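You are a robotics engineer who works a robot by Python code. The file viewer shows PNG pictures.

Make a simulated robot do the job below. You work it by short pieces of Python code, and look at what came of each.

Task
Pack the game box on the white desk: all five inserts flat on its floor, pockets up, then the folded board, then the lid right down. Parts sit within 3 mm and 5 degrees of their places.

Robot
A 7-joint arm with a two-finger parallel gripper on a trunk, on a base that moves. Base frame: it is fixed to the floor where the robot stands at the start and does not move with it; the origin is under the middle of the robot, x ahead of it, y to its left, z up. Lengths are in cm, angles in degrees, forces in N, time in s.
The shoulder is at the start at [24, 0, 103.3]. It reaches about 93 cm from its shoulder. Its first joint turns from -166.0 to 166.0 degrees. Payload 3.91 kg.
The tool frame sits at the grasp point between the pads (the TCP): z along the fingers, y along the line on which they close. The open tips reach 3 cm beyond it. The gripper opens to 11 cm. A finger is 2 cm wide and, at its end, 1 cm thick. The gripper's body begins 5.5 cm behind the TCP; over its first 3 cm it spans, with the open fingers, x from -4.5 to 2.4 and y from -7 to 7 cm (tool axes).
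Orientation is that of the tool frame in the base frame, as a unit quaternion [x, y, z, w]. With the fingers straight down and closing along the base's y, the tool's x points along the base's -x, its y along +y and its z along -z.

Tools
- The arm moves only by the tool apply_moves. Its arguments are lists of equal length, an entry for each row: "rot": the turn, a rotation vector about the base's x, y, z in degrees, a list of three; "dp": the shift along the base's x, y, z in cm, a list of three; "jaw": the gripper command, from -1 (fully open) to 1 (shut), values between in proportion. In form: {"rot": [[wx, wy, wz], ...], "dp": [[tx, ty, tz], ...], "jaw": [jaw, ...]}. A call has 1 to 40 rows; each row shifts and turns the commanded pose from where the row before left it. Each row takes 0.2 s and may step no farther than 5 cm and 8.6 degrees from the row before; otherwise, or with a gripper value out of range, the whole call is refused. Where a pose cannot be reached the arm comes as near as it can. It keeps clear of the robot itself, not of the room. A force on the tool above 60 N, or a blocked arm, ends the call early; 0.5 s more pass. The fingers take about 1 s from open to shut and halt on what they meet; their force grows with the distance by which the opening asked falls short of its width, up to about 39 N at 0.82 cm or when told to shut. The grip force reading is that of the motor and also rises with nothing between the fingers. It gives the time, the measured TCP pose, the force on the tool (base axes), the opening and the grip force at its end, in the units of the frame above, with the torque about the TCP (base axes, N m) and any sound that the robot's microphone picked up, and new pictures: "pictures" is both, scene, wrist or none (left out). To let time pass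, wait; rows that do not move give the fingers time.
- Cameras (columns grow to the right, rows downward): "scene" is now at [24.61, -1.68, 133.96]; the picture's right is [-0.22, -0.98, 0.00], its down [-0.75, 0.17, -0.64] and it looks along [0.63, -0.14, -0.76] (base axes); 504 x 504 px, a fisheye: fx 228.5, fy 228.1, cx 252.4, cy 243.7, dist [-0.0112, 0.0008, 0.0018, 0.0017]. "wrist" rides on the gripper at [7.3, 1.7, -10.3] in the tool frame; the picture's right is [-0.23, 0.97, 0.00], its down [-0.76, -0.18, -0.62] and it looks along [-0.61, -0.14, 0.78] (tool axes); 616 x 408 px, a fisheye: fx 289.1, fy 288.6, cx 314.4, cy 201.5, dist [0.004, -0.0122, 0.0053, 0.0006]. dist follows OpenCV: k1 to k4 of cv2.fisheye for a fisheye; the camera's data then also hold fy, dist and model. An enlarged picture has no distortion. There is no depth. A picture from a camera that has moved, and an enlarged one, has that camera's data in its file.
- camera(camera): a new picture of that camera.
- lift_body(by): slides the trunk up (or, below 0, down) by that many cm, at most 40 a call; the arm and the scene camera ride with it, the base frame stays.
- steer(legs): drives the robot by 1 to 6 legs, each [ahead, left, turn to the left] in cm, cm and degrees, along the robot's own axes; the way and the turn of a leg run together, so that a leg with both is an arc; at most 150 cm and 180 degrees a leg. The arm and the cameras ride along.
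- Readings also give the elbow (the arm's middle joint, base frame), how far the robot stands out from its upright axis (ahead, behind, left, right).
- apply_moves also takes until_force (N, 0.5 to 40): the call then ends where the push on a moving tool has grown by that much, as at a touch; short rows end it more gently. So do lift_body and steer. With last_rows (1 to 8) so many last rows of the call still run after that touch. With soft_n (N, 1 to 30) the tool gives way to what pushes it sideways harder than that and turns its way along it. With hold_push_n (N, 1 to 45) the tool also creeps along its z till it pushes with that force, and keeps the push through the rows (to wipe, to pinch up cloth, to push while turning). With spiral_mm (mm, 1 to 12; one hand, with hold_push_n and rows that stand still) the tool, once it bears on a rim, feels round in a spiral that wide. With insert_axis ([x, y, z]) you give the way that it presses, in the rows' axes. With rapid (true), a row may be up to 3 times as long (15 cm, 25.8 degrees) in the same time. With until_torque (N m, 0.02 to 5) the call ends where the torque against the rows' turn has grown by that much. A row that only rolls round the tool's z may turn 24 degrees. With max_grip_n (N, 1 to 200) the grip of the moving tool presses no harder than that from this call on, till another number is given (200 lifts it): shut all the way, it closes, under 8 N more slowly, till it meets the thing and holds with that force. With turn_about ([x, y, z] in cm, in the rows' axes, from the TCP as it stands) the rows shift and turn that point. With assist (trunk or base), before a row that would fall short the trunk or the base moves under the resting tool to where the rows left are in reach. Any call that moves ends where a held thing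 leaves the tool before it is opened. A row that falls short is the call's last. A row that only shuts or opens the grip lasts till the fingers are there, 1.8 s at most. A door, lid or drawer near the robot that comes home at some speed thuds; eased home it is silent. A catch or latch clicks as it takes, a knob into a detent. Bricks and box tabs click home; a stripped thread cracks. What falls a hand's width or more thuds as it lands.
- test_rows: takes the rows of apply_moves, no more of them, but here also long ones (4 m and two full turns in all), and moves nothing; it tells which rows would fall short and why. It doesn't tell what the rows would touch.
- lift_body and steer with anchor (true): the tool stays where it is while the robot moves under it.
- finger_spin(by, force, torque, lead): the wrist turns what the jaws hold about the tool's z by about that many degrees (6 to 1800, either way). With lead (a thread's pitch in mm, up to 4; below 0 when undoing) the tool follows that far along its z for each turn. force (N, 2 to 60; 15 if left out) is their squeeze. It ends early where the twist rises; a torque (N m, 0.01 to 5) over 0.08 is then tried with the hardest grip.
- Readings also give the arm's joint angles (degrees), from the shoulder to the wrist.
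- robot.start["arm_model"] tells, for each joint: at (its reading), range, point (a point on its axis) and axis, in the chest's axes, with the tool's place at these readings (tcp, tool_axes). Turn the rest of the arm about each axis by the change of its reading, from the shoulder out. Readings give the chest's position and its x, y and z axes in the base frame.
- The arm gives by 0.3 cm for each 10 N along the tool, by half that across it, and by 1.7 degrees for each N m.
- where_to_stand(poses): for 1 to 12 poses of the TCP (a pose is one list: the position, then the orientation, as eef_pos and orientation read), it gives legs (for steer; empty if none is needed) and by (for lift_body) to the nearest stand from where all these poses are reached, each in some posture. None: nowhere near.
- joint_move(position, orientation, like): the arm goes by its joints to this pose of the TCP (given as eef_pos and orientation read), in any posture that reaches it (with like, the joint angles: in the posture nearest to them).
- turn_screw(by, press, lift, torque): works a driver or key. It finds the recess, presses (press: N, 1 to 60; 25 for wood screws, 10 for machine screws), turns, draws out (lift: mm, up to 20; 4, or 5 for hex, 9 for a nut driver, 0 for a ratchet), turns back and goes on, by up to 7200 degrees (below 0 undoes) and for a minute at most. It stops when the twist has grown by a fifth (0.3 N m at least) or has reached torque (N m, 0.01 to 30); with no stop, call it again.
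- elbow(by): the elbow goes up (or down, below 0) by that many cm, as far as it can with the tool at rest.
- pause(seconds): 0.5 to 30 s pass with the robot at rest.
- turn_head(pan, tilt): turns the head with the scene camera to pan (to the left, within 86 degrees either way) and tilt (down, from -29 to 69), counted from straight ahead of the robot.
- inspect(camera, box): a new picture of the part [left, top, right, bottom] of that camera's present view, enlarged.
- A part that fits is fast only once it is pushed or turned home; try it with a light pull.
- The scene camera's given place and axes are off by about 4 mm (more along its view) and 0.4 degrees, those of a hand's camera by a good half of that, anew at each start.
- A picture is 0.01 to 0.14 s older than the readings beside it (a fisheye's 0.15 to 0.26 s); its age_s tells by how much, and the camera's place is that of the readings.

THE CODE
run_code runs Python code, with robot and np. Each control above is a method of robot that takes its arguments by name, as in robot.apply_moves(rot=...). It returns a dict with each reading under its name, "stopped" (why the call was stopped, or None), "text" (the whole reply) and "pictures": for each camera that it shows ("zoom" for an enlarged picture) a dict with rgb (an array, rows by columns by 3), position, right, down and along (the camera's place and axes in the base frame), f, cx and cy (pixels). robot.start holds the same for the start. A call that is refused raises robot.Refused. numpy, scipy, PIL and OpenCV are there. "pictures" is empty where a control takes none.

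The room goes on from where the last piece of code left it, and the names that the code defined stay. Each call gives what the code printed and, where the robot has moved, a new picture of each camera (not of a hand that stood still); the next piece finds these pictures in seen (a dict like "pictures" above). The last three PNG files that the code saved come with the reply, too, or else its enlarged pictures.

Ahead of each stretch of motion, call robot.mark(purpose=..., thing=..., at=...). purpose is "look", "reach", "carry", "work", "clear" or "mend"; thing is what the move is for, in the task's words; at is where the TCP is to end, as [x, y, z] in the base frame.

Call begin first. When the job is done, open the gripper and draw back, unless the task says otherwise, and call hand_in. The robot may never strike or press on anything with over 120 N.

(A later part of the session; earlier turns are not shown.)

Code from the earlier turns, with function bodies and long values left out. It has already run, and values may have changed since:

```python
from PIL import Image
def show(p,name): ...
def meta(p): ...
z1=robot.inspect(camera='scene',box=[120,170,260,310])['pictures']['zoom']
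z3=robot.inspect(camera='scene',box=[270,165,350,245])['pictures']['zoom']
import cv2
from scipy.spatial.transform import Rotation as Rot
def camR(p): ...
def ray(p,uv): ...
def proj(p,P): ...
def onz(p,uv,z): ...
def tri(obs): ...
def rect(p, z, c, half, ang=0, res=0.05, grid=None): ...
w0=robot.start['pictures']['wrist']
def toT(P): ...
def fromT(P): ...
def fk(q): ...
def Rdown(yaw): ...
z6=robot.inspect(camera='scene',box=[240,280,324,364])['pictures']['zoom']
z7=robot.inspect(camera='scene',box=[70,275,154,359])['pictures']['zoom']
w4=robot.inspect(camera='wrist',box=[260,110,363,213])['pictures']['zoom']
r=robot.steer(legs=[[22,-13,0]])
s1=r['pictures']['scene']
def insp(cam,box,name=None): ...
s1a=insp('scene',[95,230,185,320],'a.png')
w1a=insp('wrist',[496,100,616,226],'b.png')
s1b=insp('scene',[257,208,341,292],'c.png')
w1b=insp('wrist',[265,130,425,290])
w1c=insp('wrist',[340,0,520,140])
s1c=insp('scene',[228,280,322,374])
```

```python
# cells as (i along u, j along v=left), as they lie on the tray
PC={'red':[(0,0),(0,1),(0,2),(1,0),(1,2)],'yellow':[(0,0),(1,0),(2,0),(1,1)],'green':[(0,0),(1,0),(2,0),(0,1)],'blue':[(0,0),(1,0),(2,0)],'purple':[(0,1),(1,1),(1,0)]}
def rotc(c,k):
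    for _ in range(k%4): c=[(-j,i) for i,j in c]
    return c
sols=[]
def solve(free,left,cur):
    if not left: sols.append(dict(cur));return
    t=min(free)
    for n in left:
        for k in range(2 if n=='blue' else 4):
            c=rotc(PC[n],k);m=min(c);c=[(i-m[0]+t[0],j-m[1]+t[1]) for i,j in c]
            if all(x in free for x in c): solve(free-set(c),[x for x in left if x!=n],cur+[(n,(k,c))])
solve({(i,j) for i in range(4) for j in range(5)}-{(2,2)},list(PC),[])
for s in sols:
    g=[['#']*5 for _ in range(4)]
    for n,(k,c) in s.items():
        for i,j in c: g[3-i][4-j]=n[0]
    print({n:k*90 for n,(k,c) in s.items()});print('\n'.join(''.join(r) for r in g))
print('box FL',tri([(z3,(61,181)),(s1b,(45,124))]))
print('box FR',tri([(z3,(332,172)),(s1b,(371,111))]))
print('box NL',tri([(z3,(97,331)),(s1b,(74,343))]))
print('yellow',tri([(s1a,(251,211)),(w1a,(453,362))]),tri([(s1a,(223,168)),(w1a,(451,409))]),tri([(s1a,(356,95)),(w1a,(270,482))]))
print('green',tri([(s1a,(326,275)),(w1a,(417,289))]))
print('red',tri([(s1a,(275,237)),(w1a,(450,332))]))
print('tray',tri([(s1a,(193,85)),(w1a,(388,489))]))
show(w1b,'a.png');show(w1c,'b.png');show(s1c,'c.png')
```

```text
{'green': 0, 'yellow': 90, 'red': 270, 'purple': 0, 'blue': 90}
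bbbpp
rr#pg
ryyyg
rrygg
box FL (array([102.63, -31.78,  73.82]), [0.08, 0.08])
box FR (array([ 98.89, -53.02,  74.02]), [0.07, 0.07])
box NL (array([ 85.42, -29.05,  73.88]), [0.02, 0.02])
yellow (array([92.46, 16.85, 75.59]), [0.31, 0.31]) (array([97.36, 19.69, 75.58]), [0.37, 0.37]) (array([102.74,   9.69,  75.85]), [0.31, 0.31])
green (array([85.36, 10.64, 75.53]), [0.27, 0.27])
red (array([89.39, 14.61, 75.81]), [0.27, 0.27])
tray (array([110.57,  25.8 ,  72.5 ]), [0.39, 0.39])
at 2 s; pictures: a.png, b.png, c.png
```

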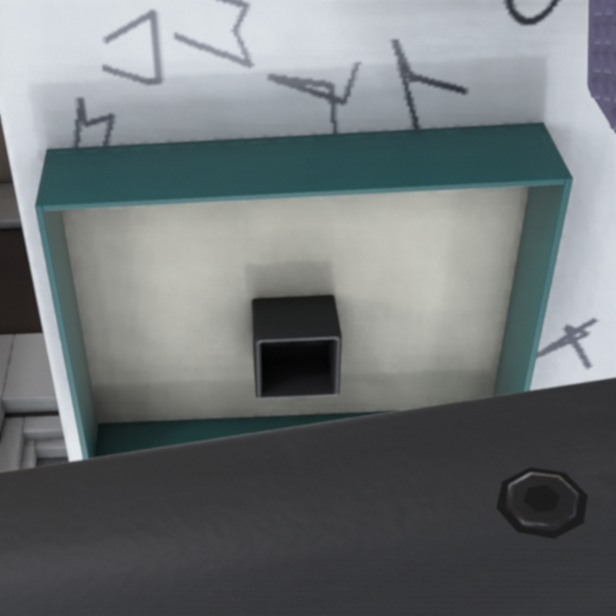

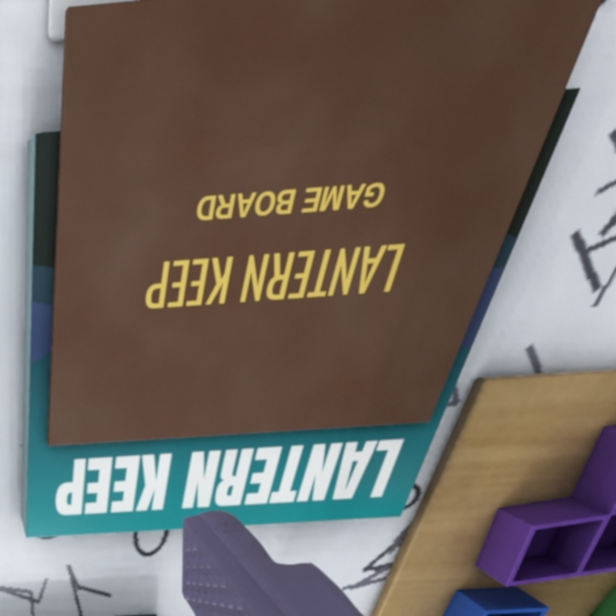

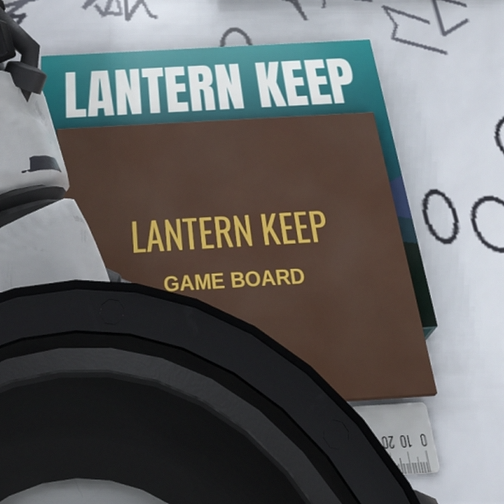

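```python
from scipy.optimize import least_squares
from scipy.ndimage import map_coordinates, gaussian_filter1d
def outline(cells):
    S=set(cells);E={}
    for i,j in cells:
        if (i,j-1) not in S: E[(i,j)]=(i+1,j)
        if (i+1,j) not in S: E[(i+1,j)]=(i+1,j+1)
        if (i,j+1) not in S: E[(i+1,j+1)]=(i,j+1)
        if (i-1,j) not in S: E[(i,j+1)]=(i,j)
    p=min(E);L=[p]
    while E[L[-1]]!=p: L.append(E[L[-1]])
    L=np.array(L,float)-0.5;out=[];nn=[]
    for k in range(len(L)):
        a=L[k]-L[k-1];b=L[(k+1)%len(L)]-L[k]
        if abs(a@b)<.5: out.append(L[k]);nn.append(np.array([-a[1],a[0]])+np.array([-b[1],b[0]]))
    return np.array(out),np.array(nn)
def loop(pts,z): return [[list(pts[k])+[z],list(pts[(k+1)%len(pts)])+[z]] for k in range(len(pts))]
def rectp(x0,x1,y0,y1): return [(x0,y0),(x1,y0),(x1,y1),(x0,y1)]
D=dict(P=4.0,g=0.05,t=0.15,td=0.15,h=2.8,bu=8.4,bv=10.4,bt=0.2,bh=4.2,fl=0.2,ku=2.0,kv=0.0,ks=1.95,kh=3.0,kt=0.15)
def ins_model(name,D):
    # origin: centre of cell (0,0) at the rim's height
    cells=PC[name];S=set(cells);o,n=outline(cells);P=D['P'];op=o*P+n*D['g']
    seg=loop(op,0)+loop(op,-D['h'])+[[list(p)+[0],list(p)+[-D['h']]] for p in op]
    tag=['top']*len(op)+['bot']*len(op)+['vert']*len(op)
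    e=lambda c: D['td']/2 if c in S else D['g']+D['t']
    for i,j in cells:
        seg+=loop(rectp((i-.5)*P+e((i-1,j)),(i+.5)*P-e((i+1,j)),(j-.5)*P+e((i,j-1)),(j+.5)*P-e((i,j+1))),0);tag+=['in']*4
    f=lambda c: 0 if c in S else D['g']
    sol=[]
    for i,j in cells:
        sol.append([[(i-.5)*P+f((i-1,j)),(j-.5)*P+D['g'],-D['h']],[(i+.5)*P-f((i+1,j)),(j+.5)*P-D['g'],0]])
        sol.append([[(i-.5)*P+D['g'],(j-.5)*P+f((i,j-1)),-D['h']],[(i+.5)*P-D['g'],(j+.5)*P-f((i,j+1)),0]])
    return np.array(seg),np.array(sol),np.array(tag)
def box_model(D):
    # origin: centre of the box at the rim's height
    a,b,t,h=D['bu'],D['bv'],D['bt'],D['bh'];o=rectp(-a,a,-b,b);i=rectp(-a+t,a-t,-b+t,b-t);fz=-h+D['fl']
    s=D['ks'];k=rectp(D['ku']-s,D['ku']+s,D['kv']-s,D['kv']+s);kz=-h+D['kh']
    seg=loop(o,0)+loop(i,0)+loop(o,-h)+loop(i,fz)+[[list(p)+[0],list(p)+[-h]] for p in o]+loop(k,kz)+loop(k,fz)+[[list(p)+[kz],list(p)+[fz]] for p in k]
    tag=['top']*4+['in']*4+['bot']*4+['floor']*4+['vert']*4+['ktop']*4+['kbot']*4+['kvert']*4
    sol=[[[-a,-b,-h],[-a+t,b,0]],[[a-t,-b,-h],[a,b,0]],[[-a,-b,-h],[a,-b+t,0]],[[-a,b-t,-h],[a,b,0]],[[-a,-b,-h],[a,b,fz]],[[k[0][0],k[0][1],fz],[k[2][0],k[2][1],kz]]]
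    return np.array(seg),np.array(sol),np.array(tag)
def slab_model(a,b,h):
    o=rectp(-a,a,-b,b)
    return np.array(loop(o,0)+loop(o,-h)+[[list(p)+[0],list(p)+[-h]] for p in o]),np.array([[[-a,-b,-h],[a,b,0]]]),np.array(['top']*4+['bot']*4+['vert']*4)
D.update(lu=8.9,lv=10.9,lh=3.0,ou=7.85,ov=9.9,oh=0.6)
def model(name,D):
    if name=='box': return box_model(D)
    if name=='lid': return slab_model(D['lu'],D['lv'],D['lh'])
    if name=='board': return slab_model(D['ou'],D['ov'],D['oh'])
    return ins_model(name,D)
def poseR(ps): return Rot.from_euler('ZYX',[ps[3],ps[4],ps[5]],degrees=True).as_matrix()
def xf(ps,X): return X@poseR(ps).T+np.array(ps[:3])
def ixf(ps,X): return (X-np.array(ps[:3]))@poseR(ps)
def hidden(C,X,sol,eps=0.012):
    d=C-X;d=np.where(abs(d)<1e-9,1e-9,d);hid=np.zeros(len(X),bool)
    for lo,hi in sol:
        t0=(lo+eps-X)/d;t1=(hi-eps-X)/d
        a=np.minimum(t0,t1).max(1);b=np.maximum(t0,t1).min(1)
        hid|=(a<b)&(b>0)&(a<1)
    return hid
def samples(p,name,poses,D,step=0.3,tags=None,marg=0.25):
    seg,_,tag=model(name,D);si=[];tt=[]
    for k,s in enumerate(seg):
        if tags is not None and tag[k] not in tags: continue
        L=np.linalg.norm(s[1]-s[0]);m=min(marg,L*.4);n=max(int((L-2*m)/step),1)
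        t=np.linspace(m/L,1-m/L,n+1);si+=[k]*len(t);tt+=list(t)
    si=np.array(si);tt=np.array(tt)
    X=xf(poses[name],seg[si,0]*(1-tt[:,None])+seg[si,1]*tt[:,None]);ok=np.ones(len(X),bool)
    for m,ps in poses.items(): ok&=~hidden(ixf(ps,p['position']),ixf(ps,X),model(m,D)[1])
    uv=proj(p,X);H,W=p['rgb'].shape[:2];ok&=(uv[:,0]>4)&(uv[:,0]<W-5)&(uv[:,1]>4)&(uv[:,1]<H-5)&((X-p['position'])@p['along']>0)
    if p.get('mask') is not None:
        ii=np.clip(uv.round().astype(int),0,[W-1,H-1]);ok&=~p['mask'][ii[:,1],ii[:,0]]
    return si[ok],tt[ok]
def pts_of(name,ps,D,si,tt):
    seg=model(name,D)[0];return xf(ps,seg[si,0]*(1-tt[:,None])+seg[si,1]*tt[:,None])
def find_edges(p,uv,nr,w,thr=2.0):
    if 'lin' not in p: p['lin']=p['rgb'].astype(np.float32)
    s=np.arange(-w-2,w+2.01,0.25);tg=np.stack([nr[:,1],-nr[:,0]],1);pr=0
    for a in (-2,-1,0,1,2):
        Q=uv[:,None,:]+s[None,:,None]*nr[:,None,:]+a*tg[:,None,:]
        pr=pr+np.stack([map_coordinates(p['lin'][...,c],[Q[...,1],Q[...,0]],order=1,mode='nearest') for c in range(3)],-1)/5
    g=np.linalg.norm(gaussian_filter1d(pr,3,axis=1,order=1),axis=2)*4
    pk=np.zeros_like(g,bool);pk[:,1:-1]=(g[:,1:-1]>g[:,:-2])&(g[:,1:-1]>=g[:,2:]);pk&=(abs(s)<=w)[None]&(g>thr)
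    sc=np.where(pk,np.sqrt(g)*np.exp(-.5*(s/(w*.6))**2)[None],0);k=sc.argmax(1);ok=sc.max(1)>0
    return uv+s[k][:,None]*nr,ok,g[np.arange(len(k)),k]
def overlay(p,poses,D,name=None,names=None,sc=2):
    im=cv2.resize(p['rgb'],None,fx=sc,fy=sc,interpolation=cv2.INTER_CUBIC)
    for n in names or poses:
        si,tt=samples(p,n,poses,D,0.2,marg=0.01)
        if len(si)==0: continue
        for u in proj(p,pts_of(n,poses[n],D,si,tt)): cv2.circle(im,tuple(int(x) for x in np.round(((u+.5)*sc-.5)*16)),14,(255,255,255) if n!='box' else (255,0,0),-1,cv2.LINE_AA,4)
    if name: Image.fromarray(im).save(name)
    return im
def fit(pics,poses,D,free,dfree=(),ws=(8,5,3,2,2),tags=None,verbose=True):
    # free: {name:[indices of pose]} ; all pictures share one frame
    poses={k:np.array(v,float) for k,v in poses.items()};D=dict(D)
    def unpack(x):
        ps={k:v.copy() for k,v in poses.items()};d=dict(D);c=0
        for n,ix in free.items(): ps[n][list(ix)]=x[c:c+len(ix)];c+=len(ix)
        for k in dfree: d[k]=x[c];c+=1
        return ps,d
    for w in ws:
        obs=[]
        for p in pics:
            for n in free:
                si,tt=samples(p,n,poses,D,tags=tags)
                if len(si)==0: continue
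                uv=proj(p,pts_of(n,poses[n],D,si,tt));tg=proj(p,pts_of(n,poses[n],D,si,tt+1e-3))-uv;tg/=np.linalg.norm(tg,axis=1)[:,None];nr=np.stack([-tg[:,1],tg[:,0]],1)
                e,ok,g=find_edges(p,uv,nr,w)
                if ok.any(): obs.append((p,n,si[ok],tt[ok],e[ok],nr[ok],np.minimum(g[ok]/12,1)))
        x0=np.array([poses[n][i] for n,ix in free.items() for i in ix]+[D[k] for k in dfree])
        def res(x):
            ps,d=unpack(x)
            return np.concatenate([((proj(p,pts_of(n,ps[n],d,si,tt))-e)*nr).sum(1)*wt for p,n,si,tt,e,nr,wt in obs]+[(x-x0)*0.3])
        s=least_squares(res,x0,loss='cauchy',f_scale=max(w/4,.5));poses,D=unpack(s.x)
    if verbose:
        print('n',len(s.fun),'rms %.2f'%np.sqrt(np.mean(s.fun**2)),{n:poses[n].round(2).tolist() for n in free},{k:round(float(D[k]),3) for k in dfree})
    return poses,D
def init2d(loc,world):
    loc=np.array(loc,float);w=np.array(world)[:,:2];a=loc-loc.mean(0);b=w-w.mean(0)
    th=np.arctan2((a[:,0]*b[:,1]-a[:,1]*b[:,0]).sum(),(a*b).sum());R=np.array([[np.cos(th),-np.sin(th)],[np.sin(th),np.cos(th)]])
    t=w.mean(0)-R@loc.mean(0);return np.array([t[0],t[1],np.mean(np.array(world)[:,2]),np.degrees(th),0,0]),np.sqrt((b*b).sum()/(a*a).sum())
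W={}
W['purple'],s=init2d([(-1.95,5.95),(-1.95,2.05),(5.95,5.95),(5.95,-1.95),(2.05,-1.95)],onz(w1a,[(305,196),(236,204),(234,319),(107,336),(124,283)],75.6));print(s)
W['green'],s=init2d([(-1.95,5.95),(-1.95,-1.95),(9.95,-1.95),(9.95,1.95)],onz(w1a,[(417,289),(308,279),(170,426),(218,429)],75.6));print(s)
W['yellow'],s=init2d([(-1.95,1.95),(-1.95,-1.95),(9.95,-1.95),(9.95,1.95)],onz(s1a,[(251,211),(302,211),(356,95),(311,94)],75.6));print(s)
W['red'],s=init2d([(-1.95,9.95),(-1.95,-1.95),(5.95,-1.95),(5.95,9.95)],onz(s1a,[(61,339),(236,336),(275,237),(113,240)],75.6));print(s)
W['blue'],s=init2d([(9.95,1.95),(9.95,-1.95),(-1.95,-1.95),(-1.95,1.95)],onz(z1,[(395,131),(425,131),(426,194),(395,194)],75.6));print(s)
print(tri([(s1b,(74,343)),(w1b,(571,178))]))
W['box'],s=init2d([(8.4,10.4),(8.4,-10.4),(-8.4,10.4)],onz(s1b,[(45,124),(371,111),(74,343)],76));print(s)
print(W)
ps,d=fit([s1b],W,D,{'box':[0,1,3]},dfree=['bu','bv','bh','ku','kv','ks','kh','fl']);overlay(s1b,ps,d,'a.png')
ps,d=fit([s1a],W,D,{'red':[0,1,3],'yellow':[0,1,3]},dfree=['P','h','g'],ws=(4,3,2,2));overlay(s1a,ps,d,'b.png')
```

```text
1.0418589353134504
1.0163206084505727
0.9968119901743473
1.0179317226814883
0.9980402696022158
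(array([ 84.34, -28.65,  75.75]), [0.11, 0.11])
0.9994824774839243
{'purple': array([78.81, -5.89, 75.6 , -3.62,  0.  ,  0.  ]), 'green': array([ 85.75,   4.43,  75.6 , -18.26,   0.  ,   0.  ]), 'yellow': array([ 93.48,  14.34,  75.6 , -15.4 ,   0.  ,   0.  ]), 'red': array([ 83.74,  17.89,  75.6 , -11.37,   0.  ,   0.  ]), 'blue': array([87.48, -7.05, 75.6 , -8.92,  0.  ,  0.  ]), 'box': array([ 90.58, -40.16,  76.  ,  -9.43,   0.  ,   0.  ])}
n 753 rms 0.46 {'box': [90.65, -40.25, 76.0, -9.17, 0.0, 0.0]} {'bu': 8.4, 'bv': 10.484, 'bh': 4.384, 'ku': 2.086, 'kv': -0.013, 'ks': 1.952, 'kh': 3.422, 'fl': 0.432}
n 877 rms 0.89 {'red': [83.74, 17.92, 75.6, -11.39, 0.0, 0.0], 'yellow': [93.38, 14.41, 75.6, -15.13, 0.0, 0.0]} {'P': 4.068, 'h': 2.838, 'g': 0.062}
at 2 s; pictures: a.png, b.png
```

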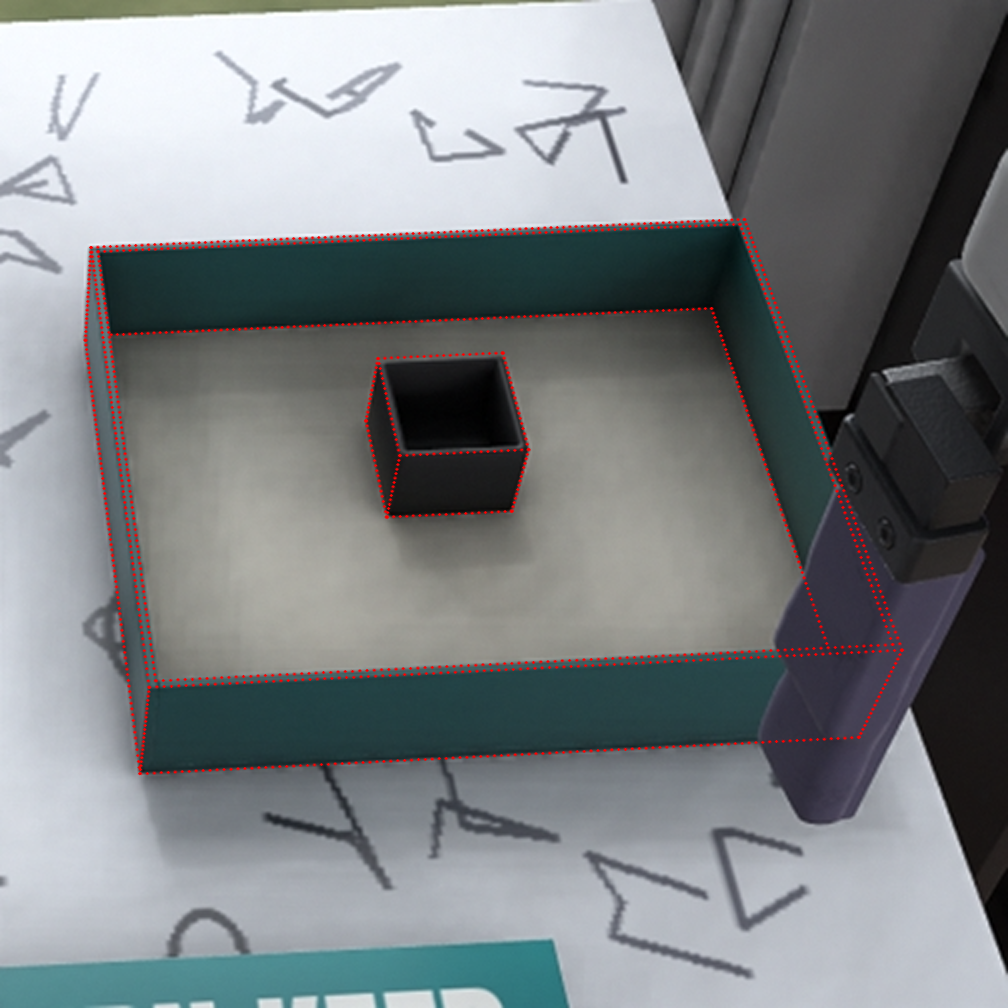

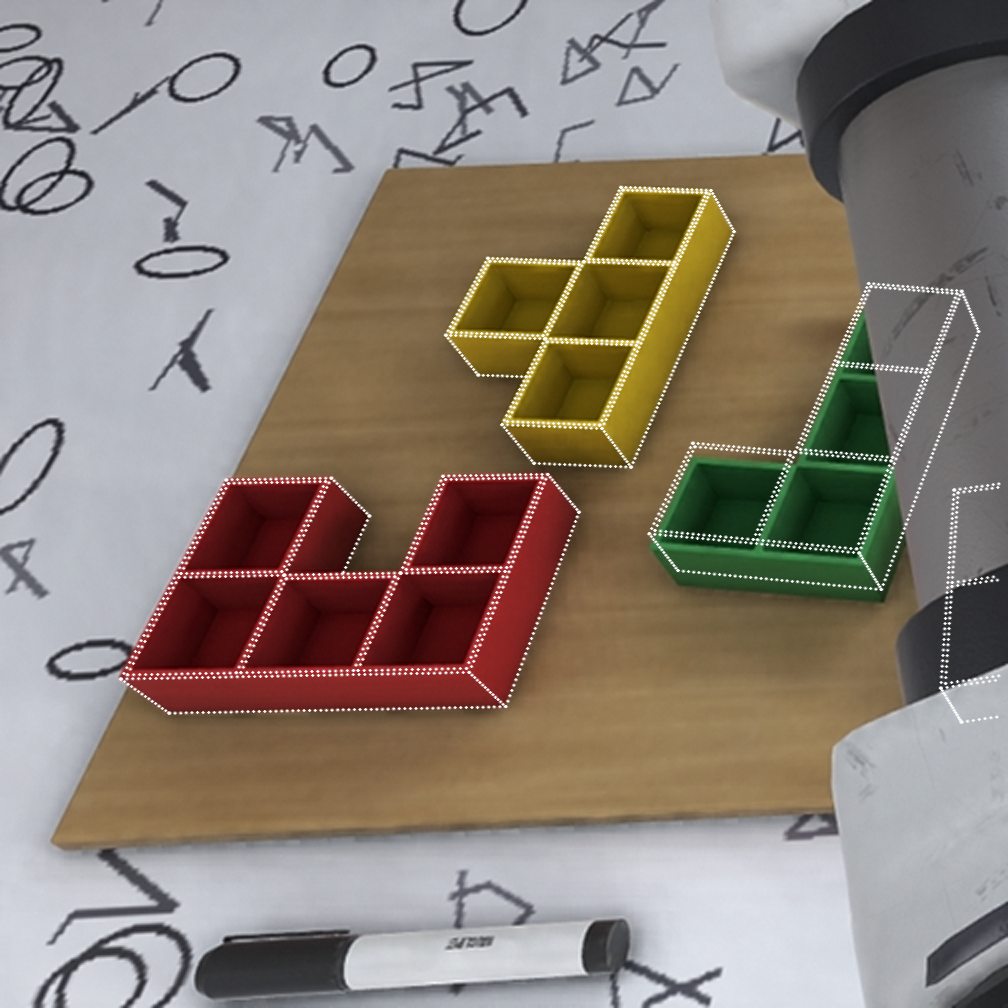

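```python
from scipy.spatial.transform import Slerp
D.update(P=4.05,bu=8.4,bv=10.45,bh=4.38,ku=2.05,ks=1.95,kh=3.4,fl=0.42,h=2.9,g=0.07)
W['red'],W['yellow']=ps['red'],ps['yellow'];W['box']=np.array([90.65,-40.25,76,-9.17,0,0])
class S: pass
S.p=np.array([66.67,-40.03,99.6]);S.R=Rot.from_quat([0.0005,1,0.0005,0.0005]);S.w=11.0;S.log=[]
def jaw(w): return float(np.clip(1-2*w/11,-1,1))
def mkrows(way,v=3.5,wv=7.0,blend=3.0,acc=1.2,p0=None,R0=None,w0=None):
    # way: list of (pos, Rotation or None, width or None); rounded corners, eased ends
    P=[S.p if p0 is None else np.array(p0,float)];R=[S.R if R0 is None else R0];Wd=[S.w if w0 is None else w0]
    for p,r,w in way: P.append(np.array(p,float));R.append(R[-1] if r is None else r);Wd.append(Wd[-1] if w is None else w)
    P=np.array(P);T=[0]
    for k in range(1,len(P)): T.append(T[-1]+max(np.linalg.norm(P[k]-P[k-1])/v,np.degrees((R[k]*R[k-1].inv()).magnitude())/wv,abs(Wd[k]-Wd[k-1])/2.2,1e-3))
    T=np.array(T);N=600;t=np.linspace(0,T[-1],N);X=np.stack([np.interp(t,T,P[:,i]) for i in range(3)],1)
    for k in range(1,len(P)-1):
        b=min(blend/v,(T[k]-T[k-1])/2,(T[k+1]-T[k])/2)
        if b<=0: continue
        m=abs(t-T[k])<b;s=((t[m]-T[k]+b)/(2*b))[:,None]
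        A=np.array([np.interp(T[k]-b,T,P[:,i]) for i in range(3)]);B=np.array([np.interp(T[k]+b,T,P[:,i]) for i in range(3)])
        X[m]=(1-s)**2*A+2*s*(1-s)*P[k]+s*s*B
    a=min(acc/v,1.0);n=1
    while True:
        k=np.arange(n);sp=np.minimum(1,np.minimum((k+.6)*a,(n-k-.4)*a))
        if sp.sum()>=T[-1]: break
        n+=1
    tt=np.clip(np.cumsum(sp)/sp.sum()*T[-1],0,T[-1]);Q=np.stack([np.interp(tt,t,X[:,i]) for i in range(3)],1)
    RR=Slerp(T,Rot.concatenate(R))(tt);ww=np.interp(tt,T,Wd)
    return torows(Q,RR,ww,P[0],R[0])
def torows(Q,RR,ww,p0,R0):
    dp=np.diff(np.vstack([p0,Q]),axis=0);rot=[np.degrees((RR[k]*(RR[k-1] if k else R0).inv()).as_rotvec()) for k in range(len(Q))]
    return dict(rot=np.round(rot,4).tolist(),dp=np.round(dp,4).tolist(),jaw=[jaw(w) for w in ww]),(np.array(Q[-1]),RR[len(Q)-1],float(ww[-1]))
def brief(r):
    Rm=Rot.from_quat(r['orientation'])
    print('t',r['t'],'stop:',r['stopped'],'| pos',r['eef_pos'],'err',np.array(r['eef_pos'])-S.p,'rot err',np.degrees((Rm*S.R.inv()).as_rotvec()),'\n   F',r['ft_force'],'M',r['torque'],'w',r['width'],'gf',r['grasp_force'],'q',r['joint angles'],'elbow',r['elbow'],{k:v for k,v in r.items() if k not in robot.start and k not in('pictures','text')})
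def run(rows,end,**kw):
    r=robot.apply_moves(**rows,**kw);S.p,S.R,S.w=end
    if r['stopped']: print('STOPPED',r['stopped'],'aim was',S.p);S.p=np.array(r['eef_pos'])
    S.r=r;brief(r);return r
def go(way,v=3.5,wv=7.0,blend=3.0,acc=1.2,test=False,**kw):
    rows,end=mkrows(way,v,wv,blend,acc)
    if test: print(len(rows['dp']),robot.test_rows(**rows)['text']);return
    return run(rows,end,**kw)
def grip(w,n=1,**kw): return run(dict(rot=[[0,0,0]]*n,dp=[[0,0,0]]*n,jaw=[jaw(w)]*n),(S.p,S.R,w),**kw)
ps,_=fit([z1],{'purple':init2d([(5.95,5.95),(5.95,-1.95),(-1.95,2.05),(-1.95,5.95)],onz(z1,[(354,212),(423,205),(396,259),(360,263)],75.6))[0],'blue':W['blue']},D,{'purple':[0,1,3],'blue':[0,1,3]},ws=(3,2,2))
ps2,_=fit([w1a],W,D,{'purple':[0,1,3],'green':[0,1,3]},ws=(5,3,2,2))
W['purple']=(ps['purple']+ps2['purple'])/2;W['blue']=ps['blue'];W['green']=ps2['green']
g=xf(W['purple'],np.array([D['P'],D['P']/2,0]));print(g)
way=[(g+[0,0,8],Rdown(W['purple'][3]),2.2)]
go(way,test=True)
robot.mark(purpose='reach',thing='purple insert',at=[float(x) for x in g+[0,0,1]])
r=go(way)
```

```text
n 593 rms 0.80 {'purple': [77.66, -5.5, 75.6, -3.67, 0.0, 0.0], 'blue': [87.59, -7.04, 75.6, -8.35, 0.0, 0.0]} {}
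n 647 rms 1.08 {'purple': [78.82, -5.9, 75.6, -2.21, 0.0, 0.0], 'green': [85.65, 4.38, 75.6, -17.84, 0.0, 0.0]} {}
[82.39 -3.89 75.6 ]
15 every row is in reach
t 5.7 stop: None | pos [82.51, -3.89, 83.55] err [ 0.12 -0.   -0.05] rot err [ 0.11 -0.23  0.3 ] 
   F [0.7, -0.6, 0.3] M [0.01, -0.01, 0.01] w 2.33 gf 0.1 q [-78.1, 86.0, 86.8, 128.6, 91.3, 94.9, 132.3] elbow [56.8, 21.49, 101.15] {"joints allow a turn about the tool's z of": [40.0, -300.0]}
at 6 s; pictures: scene, wrist
```

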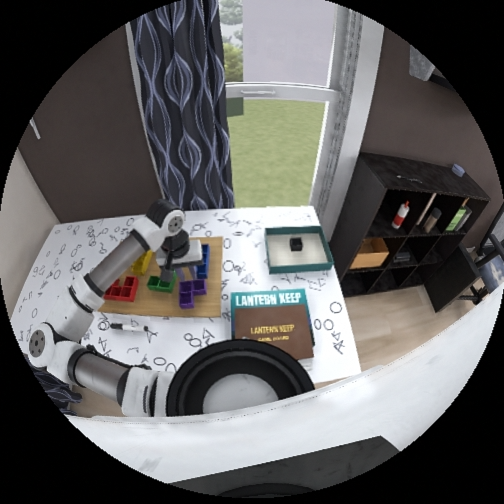

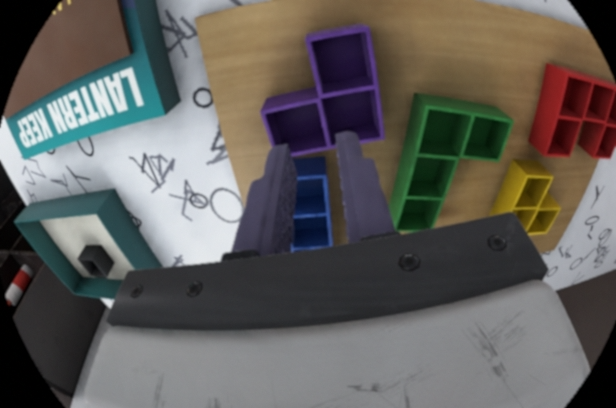

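```python
w2f=seen['wrist'];s2f=seen['scene'];print(meta(w2f),meta(s2f))
w2a=insp('wrist',[245,15,405,175],'a.png')
w2b=insp('wrist',[370,85,520,235])
s2a=insp('scene',[145,232,229,316],'b.png')
s2b=insp('scene',[257,208,341,292],'c.png')
```

```text
{'position': array([75.33, -1.83, 93.9 ]), 'right': array([0.27, 0.96, 0.  ]), 'down': array([ 0.75, -0.21,  0.63]), 'along': array([ 0.6 , -0.17, -0.78]), 'f': 289.1, 'cx': 314.4, 'cy': 201.5, 'fy': 288.6, 'dist': array([ 0.  , -0.01,  0.01,  0.  ]), 'model': 'fisheye', 'age_s': 0.204} {'position': array([ 46.64, -14.65, 133.99]), 'right': array([-0.22, -0.98,  0.  ]), 'down': array([-0.75,  0.17, -0.64]), 'along': array([ 0.63, -0.14, -0.76]), 'f': 228.5, 'cx': 252.4, 'cy': 243.7, 'fy': 228.1, 'dist': array([-0.01,  0.  ,  0.  ,  0.  ]), 'model': 'fisheye', 'age_s': 0.182}
at 6 s; pictures: a.png, b.png, c.png
```

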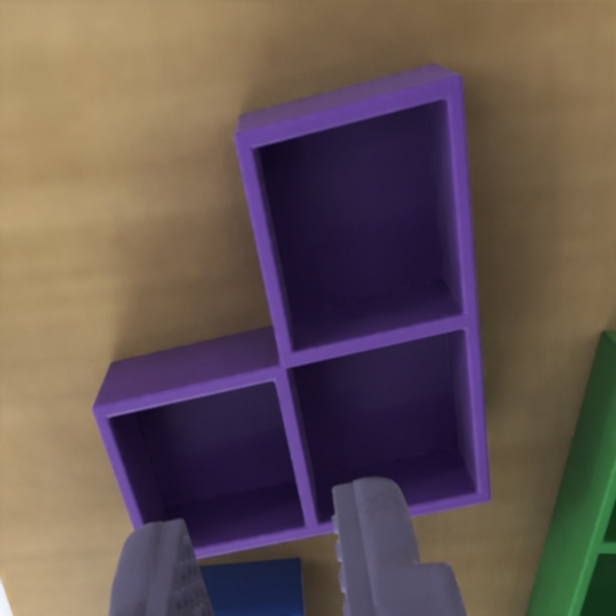

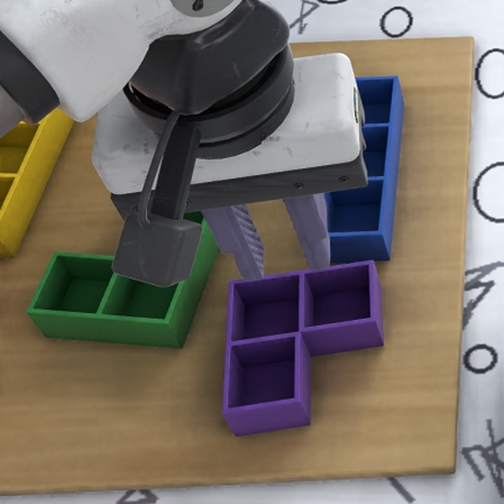

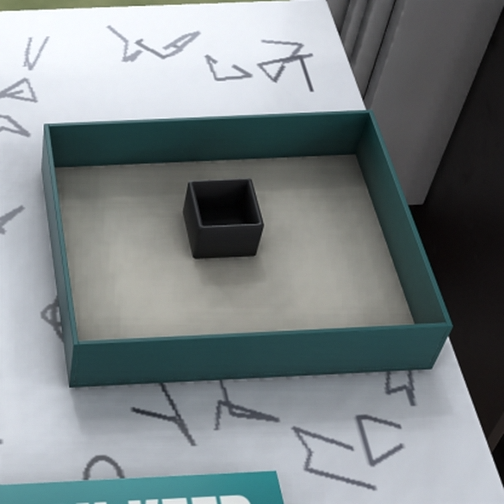

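```python
RC=Rot.from_quat(robot.start['orientation']).as_matrix().T@camR(w0);PCAM=np.array([7.3,1.7,-10.3])
RC2=Rot.from_quat(S.r['orientation']).as_matrix().T@camR(w2f);print(np.degrees(Rot.from_matrix(RC2@RC.T).as_rotvec()));print(np.round(RC,4).tolist())
def gmask(p,w,m=0.2):
    H,Wd=p['rgb'].shape[:2];I,J=np.mgrid[0:H:2,0:Wd:2]
    d=ray(p,np.stack([J.ravel(),I.ravel()],1))@camR(p)@RC.T
    sol=[[[-4.5,-7.3,-9.5],[2.4,7.3,-5.3]]]
    for s in (1,-1):
        for x,t,z0,z1 in [(1+m,1.0+m,0,3+m),(1.1+m,1.5+m,-5.5,0.6)]:
            y=sorted([s*(w/2-m),s*(w/2+t)]);sol.append([[-x,y[0],z0],[x,y[1],z1]])
    h=hidden(PCAM,PCAM+d*40,np.array(sol)).reshape(I.shape)
    p['mask']=cv2.resize(h.astype(np.uint8),(Wd,H),interpolation=cv2.INTER_NEAREST)>0;return p
gmask(w2a,2.3);gmask(w2b,2.3)
D.update(t=0.2,td=0.2)
p0,s=init2d([(-1.95,6.0),(-1.95,2.1),(6.0,6.0),(2.1,-1.95)],onz(w2a,[(462,73),(235,135),(490,498),(93,409)],75.6));print(p0,s)
p0[:3]=w2a['position']+(p0[:3]-w2a['position'])/s
ps,d=fit([w2a],{'purple':p0},D,{'purple':[0,1,2,3,4,5]},dfree=['g','t','td','h'],ws=(6,4,3,2));overlay(w2a,ps,d,'a.png')
p1,s=init2d([(-1.95,6.0),(-1.95,2.1),(6.0,6.0),(6,-1.95)],onz(s2a,[(223,408),(299,397),(228,281),(375,261)],75.6));print(p1,s)
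ps1,d1=fit([s2a],{'purple':p1},d,{'purple':[0,1,3]},dfree=['P','h'],ws=(4,3,2));overlay(s2a,ps1,d1,'b.png')
ps2,d2=fit([s2b],{'box':W['box']},D,{'box':[0,1,3]},dfree=['bu','bv','bh','ku','kv','ks','kh','fl','bt'],ws=(4,3,2,2))
print(proj(w2a,S.p+S.R.apply([[1,1.15,3],[1,-1.15,3]])),proj(s2a,S.p+S.R.apply([[1,1.15,3],[1,-1.15,3]])))
```

```text
[-0.04 -0.27  0.11]
[[-0.2272, -0.7639, -0.604], [0.9739, -0.1764, -0.1432], [0.0028, -0.6208, 0.784]]
[79.01 -5.08 75.6  -3.17  0.    0.  ] 1.007055730209484
n 253 rms 0.46 {'purple': [78.98, -5.1, 75.74, -3.35, 0.13, 0.37]} {'g': 0.052, 't': 0.278, 'td': 0.284, 'h': 2.812}
[78.42 -5.97 75.6  -3.58  0.    0.  ] 0.9904150434082226
n 317 rms 0.27 {'purple': [78.35, -5.99, 75.6, -2.92, 0.0, 0.0]} {'P': 4.08, 'h': 2.893}
n 817 rms 0.42 {'box': [90.69, -40.28, 76.0, -9.08, 0.0, 0.0]} {'bu': 8.45, 'bv': 10.546, 'bh': 4.331, 'ku': 2.051, 'kv': 0.009, 'ks': 1.953, 'kh': 3.416, 'fl': 0.431, 'bt': 0.262}
[[317.37 474.81]
 [179.35 504.37]] [[252.91 275.56]
 [298.07 269.09]]
at 6 s; pictures: a.png, b.png
```

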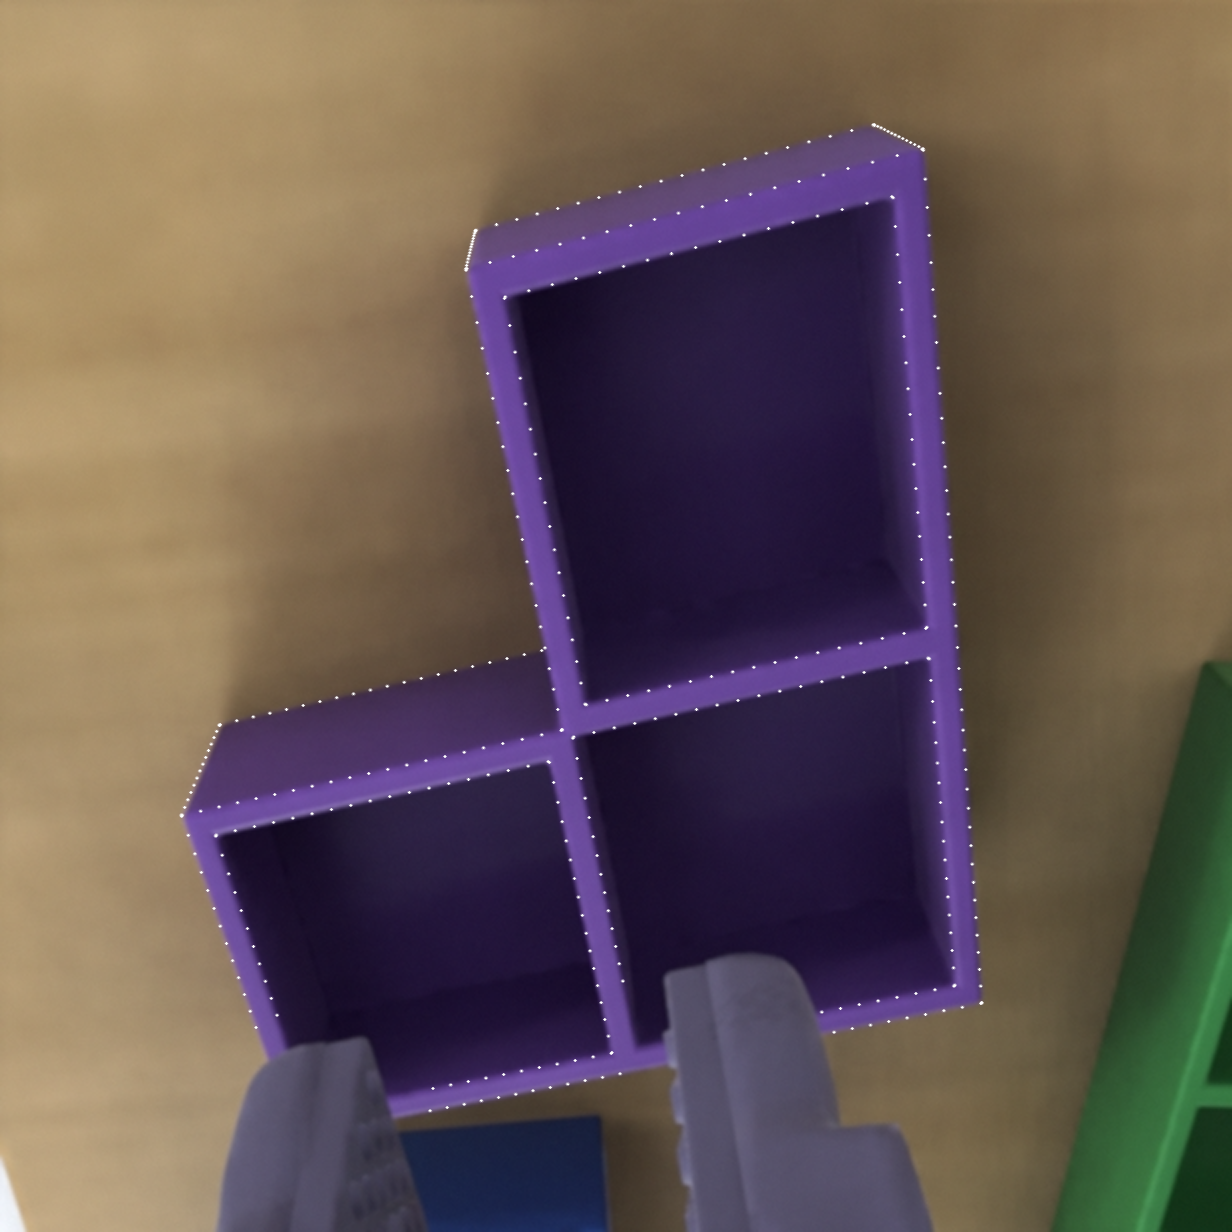

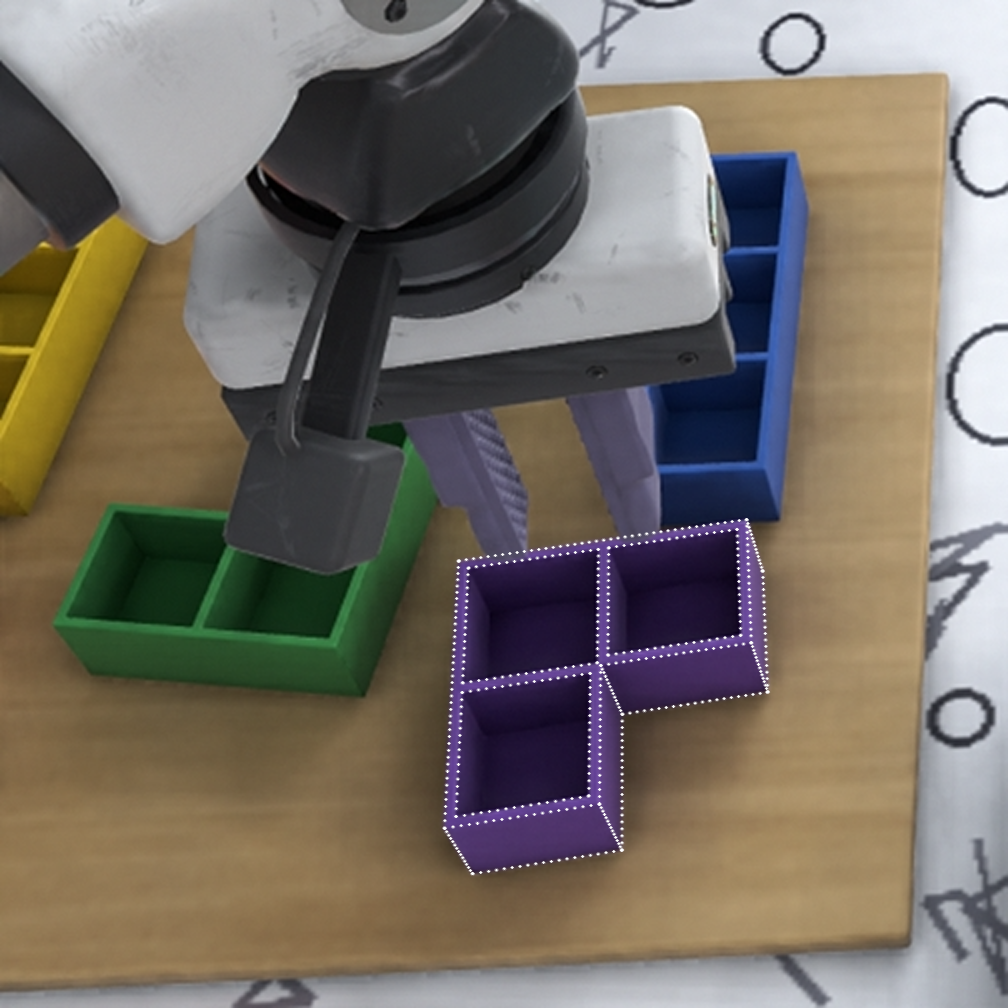

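```python
D.update(t=0.28,td=0.28,g=0.055,h=2.85,bt=0.26)
RC=Rot.from_matrix(np.array([RC,RC2])).mean().as_matrix();PCAM=np.array([7.3,1.58,-10.3])
def cmdcam(p,pos=None,R=None):
    pos=S.p if pos is None else pos;R=S.R if R is None else R
    q=dict(p);q.setdefault('given',(np.array(p['position']),camR(p)));M=R.as_matrix()@RC
    q['position']=pos+R.apply(PCAM);q['right'],q['down'],q['along']=M.T;q['tool']=(np.array(pos),R);return q
w2a=cmdcam(w2a);w2b=cmdcam(w2b)
ps,_=fit([w2a],ps,D,{'purple':[0,1,2,3,4,5]},ws=(14,8,4,3,2))
W['purple']=ps['purple']
g=xf(W['purple'],np.array([D['P'],D['P']/2,0]));print(g)
R=Rdown(W['purple'][3])
r=go([(g+[0,0,5],R,2.0),(g+[0,0,1.25],R,2.0)],v=1.5,acc=0.7,blend=1.5)
w3a=gmask(cmdcam(insp('wrist',[205,0,425,220],'a.png')),2.1)
```

```text
n 124 rms 0.36 {'purple': [78.98, -5.0, 75.74, -3.66, 0.29, 0.11]} {}
[83.15 -3.23 75.72]
t 7.3 stop: None | pos [83.25, -3.47, 77.94] err [ 0.1  -0.24  0.97] rot err [-0.13 -0.45 -0.01] 
   F [1.6, -3.4, 26.2] M [-0.09, -0.08, 0.03] w 2.02 gf 0.1 q [-78.5, 82.0, 94.4, 126.6, 99.4, 90.9, 135.3] elbow [56.73, 21.33, 98.01] {"joints allow a turn about the tool's z of": [30.0, -310.0]}
at 7 s; pictures: scene, wrist, a.png
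```

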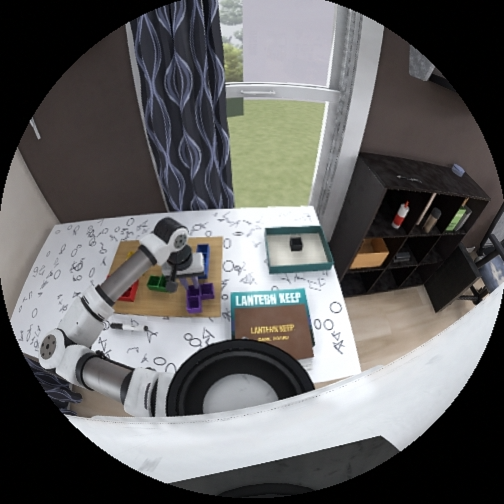

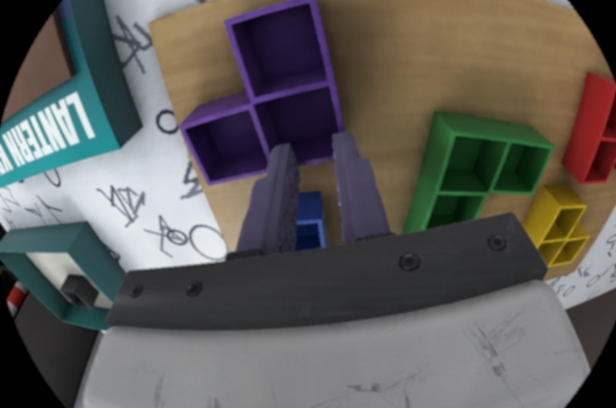

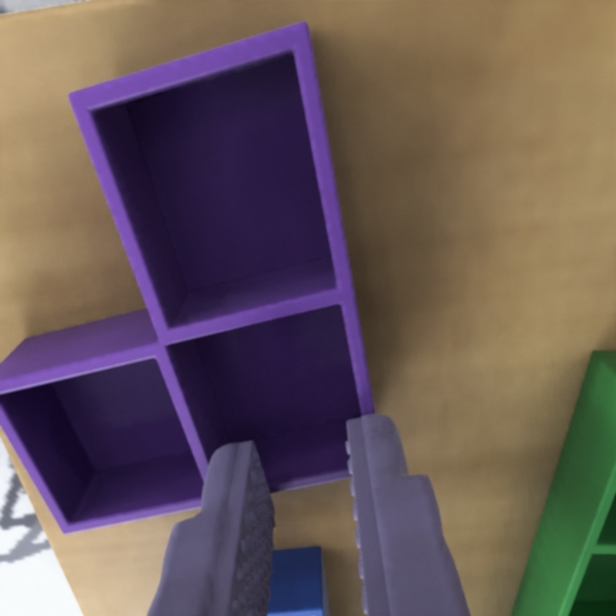

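```python
w3f=seen['wrist'];print(meta(w3f))
s3a=insp('scene',[145,232,229,316],'b.png')
s3b=insp('scene',[170,265,226,321],'c.png')
w3a=cmdcam(w3a,np.array(S.r['eef_pos']),Rot.from_quat(S.r['orientation']))
p0,s=init2d([(-1.95,6.0),(-1.95,2.1),(6.0,-1.95)],onz(w3a,[(308,22),(68,95),(64,533)],75.7));print(p0,s)
overlay(w3a,{'purple':W['purple']},D,'a.png')
print(proj(w3a,np.array(S.r['eef_pos'])+S.R.apply([[1,1.0,3],[1,-1.0,3]])))
```

```text
{'position': array([76.13, -1.25, 88.01]), 'right': array([0.29, 0.96, 0.  ]), 'down': array([ 0.74, -0.23,  0.63]), 'along': array([ 0.61, -0.18, -0.78]), 'f': 289.1, 'cx': 314.4, 'cy': 201.5, 'fy': 288.6, 'dist': array([ 0.  , -0.01,  0.01,  0.  ]), 'model': 'fisheye', 'age_s': 0.211}
[77.07 -7.36 75.7  -3.97  0.    0.  ] 0.9879781753181152
[[345.37 419.9 ]
 [260.4  438.12]]
at 7 s; pictures: b.png, c.png, a.png
```

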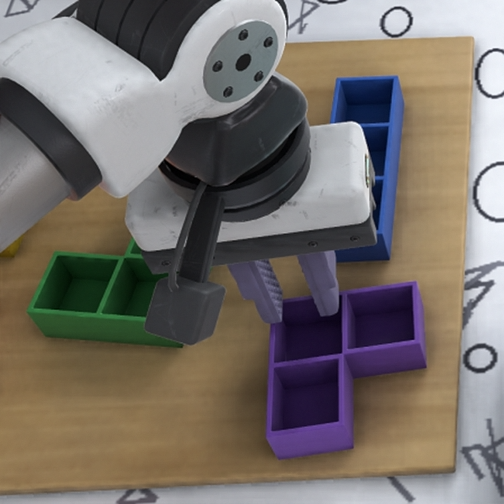

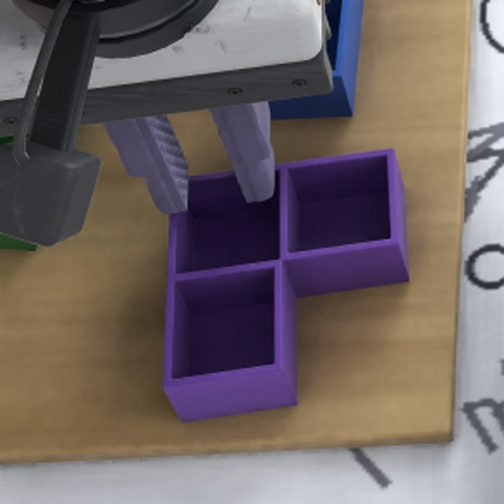

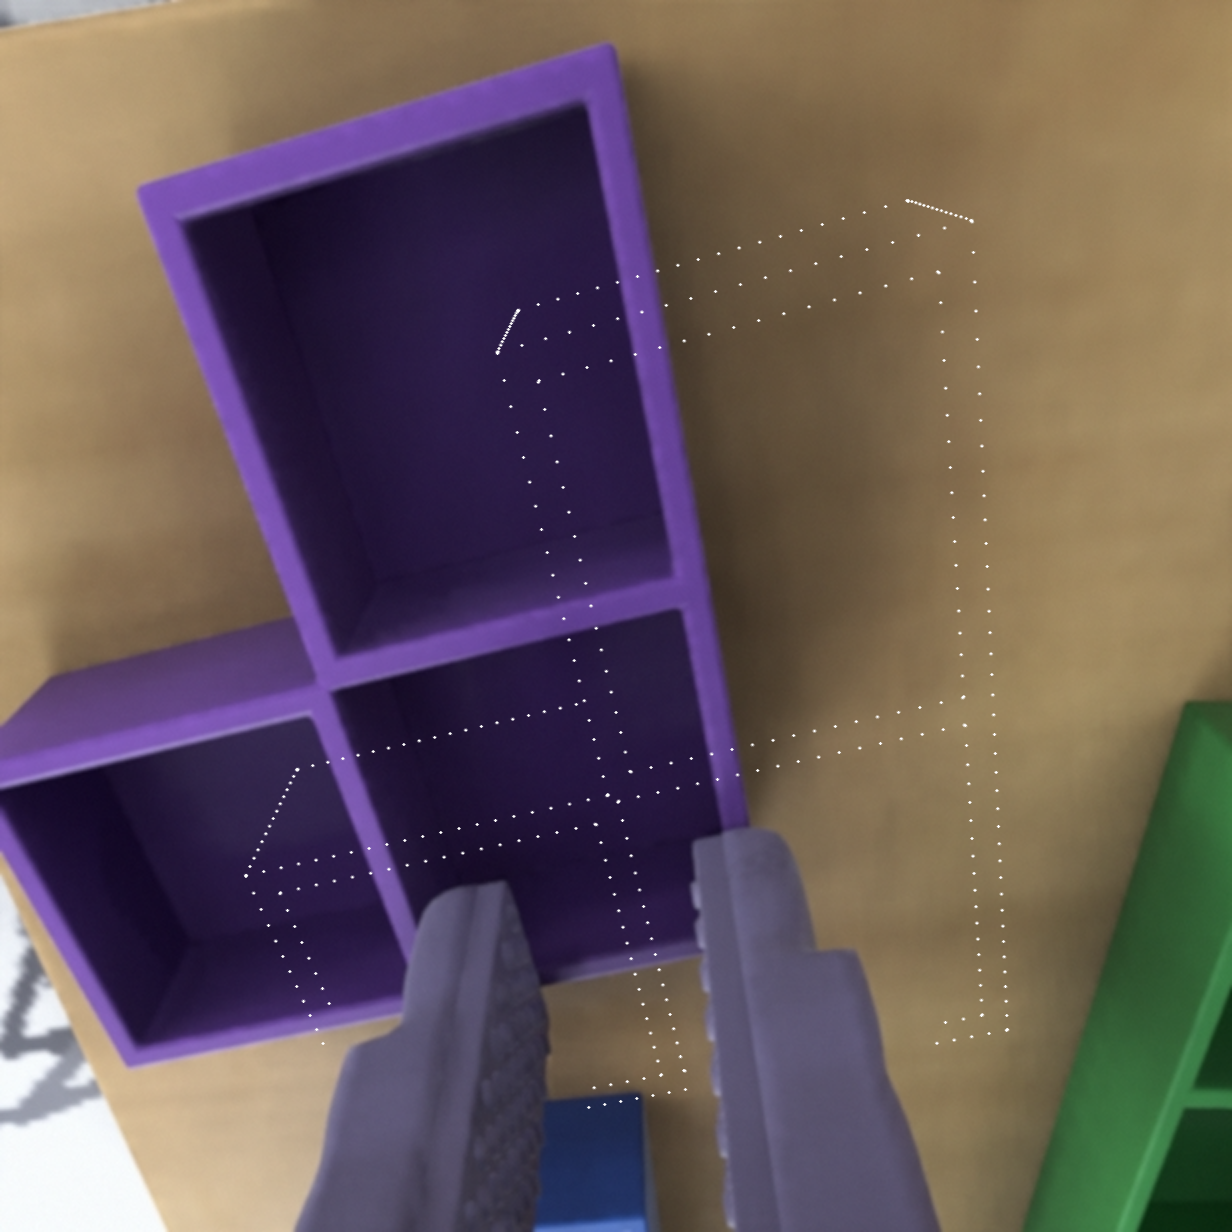

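```python
p0[2]=75.7
ps,_=fit([w3a],{'purple':p0},D,{'purple':[0,1,2,3,4,5]},ws=(10,8,4,3,2))
pp=ps['purple'].copy();pp[4:]=0
g=xf(pp,np.array([D['P'],D['P']/2,0]));g[2]=75.7;print(g)
R=Rdown(pp[3])
robot.mark(purpose='mend',thing='purple insert',at=[float(x) for x in g+[0,0,1.2]])
r=go([([S.p[0],S.p[1],80.3],None,2.0),(g+[0,0,4.2],R,2.0)],v=1.5,acc=0.8,blend=1.0)
w4a=gmask(cmdcam(insp('wrist',[205,0,425,220])),2.1)
ps,_=fit([w4a],{'purple':pp},D,{'purple':[0,1,2,3,4,5]},ws=(14,8,4,3,2));overlay(w4a,ps,D,'a.png')
```

```text
n 236 rms 0.53 {'purple': [77.09, -7.42, 75.58, -3.83, 0.1, 0.52]} {}
[81.27 -5.67 75.7 ]
t 8.8 stop: None | pos [81.36, -5.64, 79.98] err [0.09 0.03 0.08] rot err [-0.   -0.11  0.05] 
   F [-0.3, -0.1, 0.6] M [0.01, 0.02, -0.03] w 2.02 gf 0.0 q [-77.8, 82.8, 92.0, 131.3, 97.0, 93.3, 130.1] elbow [56.96, 21.32, 98.76] {"joints allow a turn about the tool's z of": [40.0, -300.0]}
n 120 rms 0.57 {'purple': [77.03, -7.46, 75.23, -3.81, -4.63, 0.9]} {}
at 9 s; pictures: scene, wrist, a.png
```

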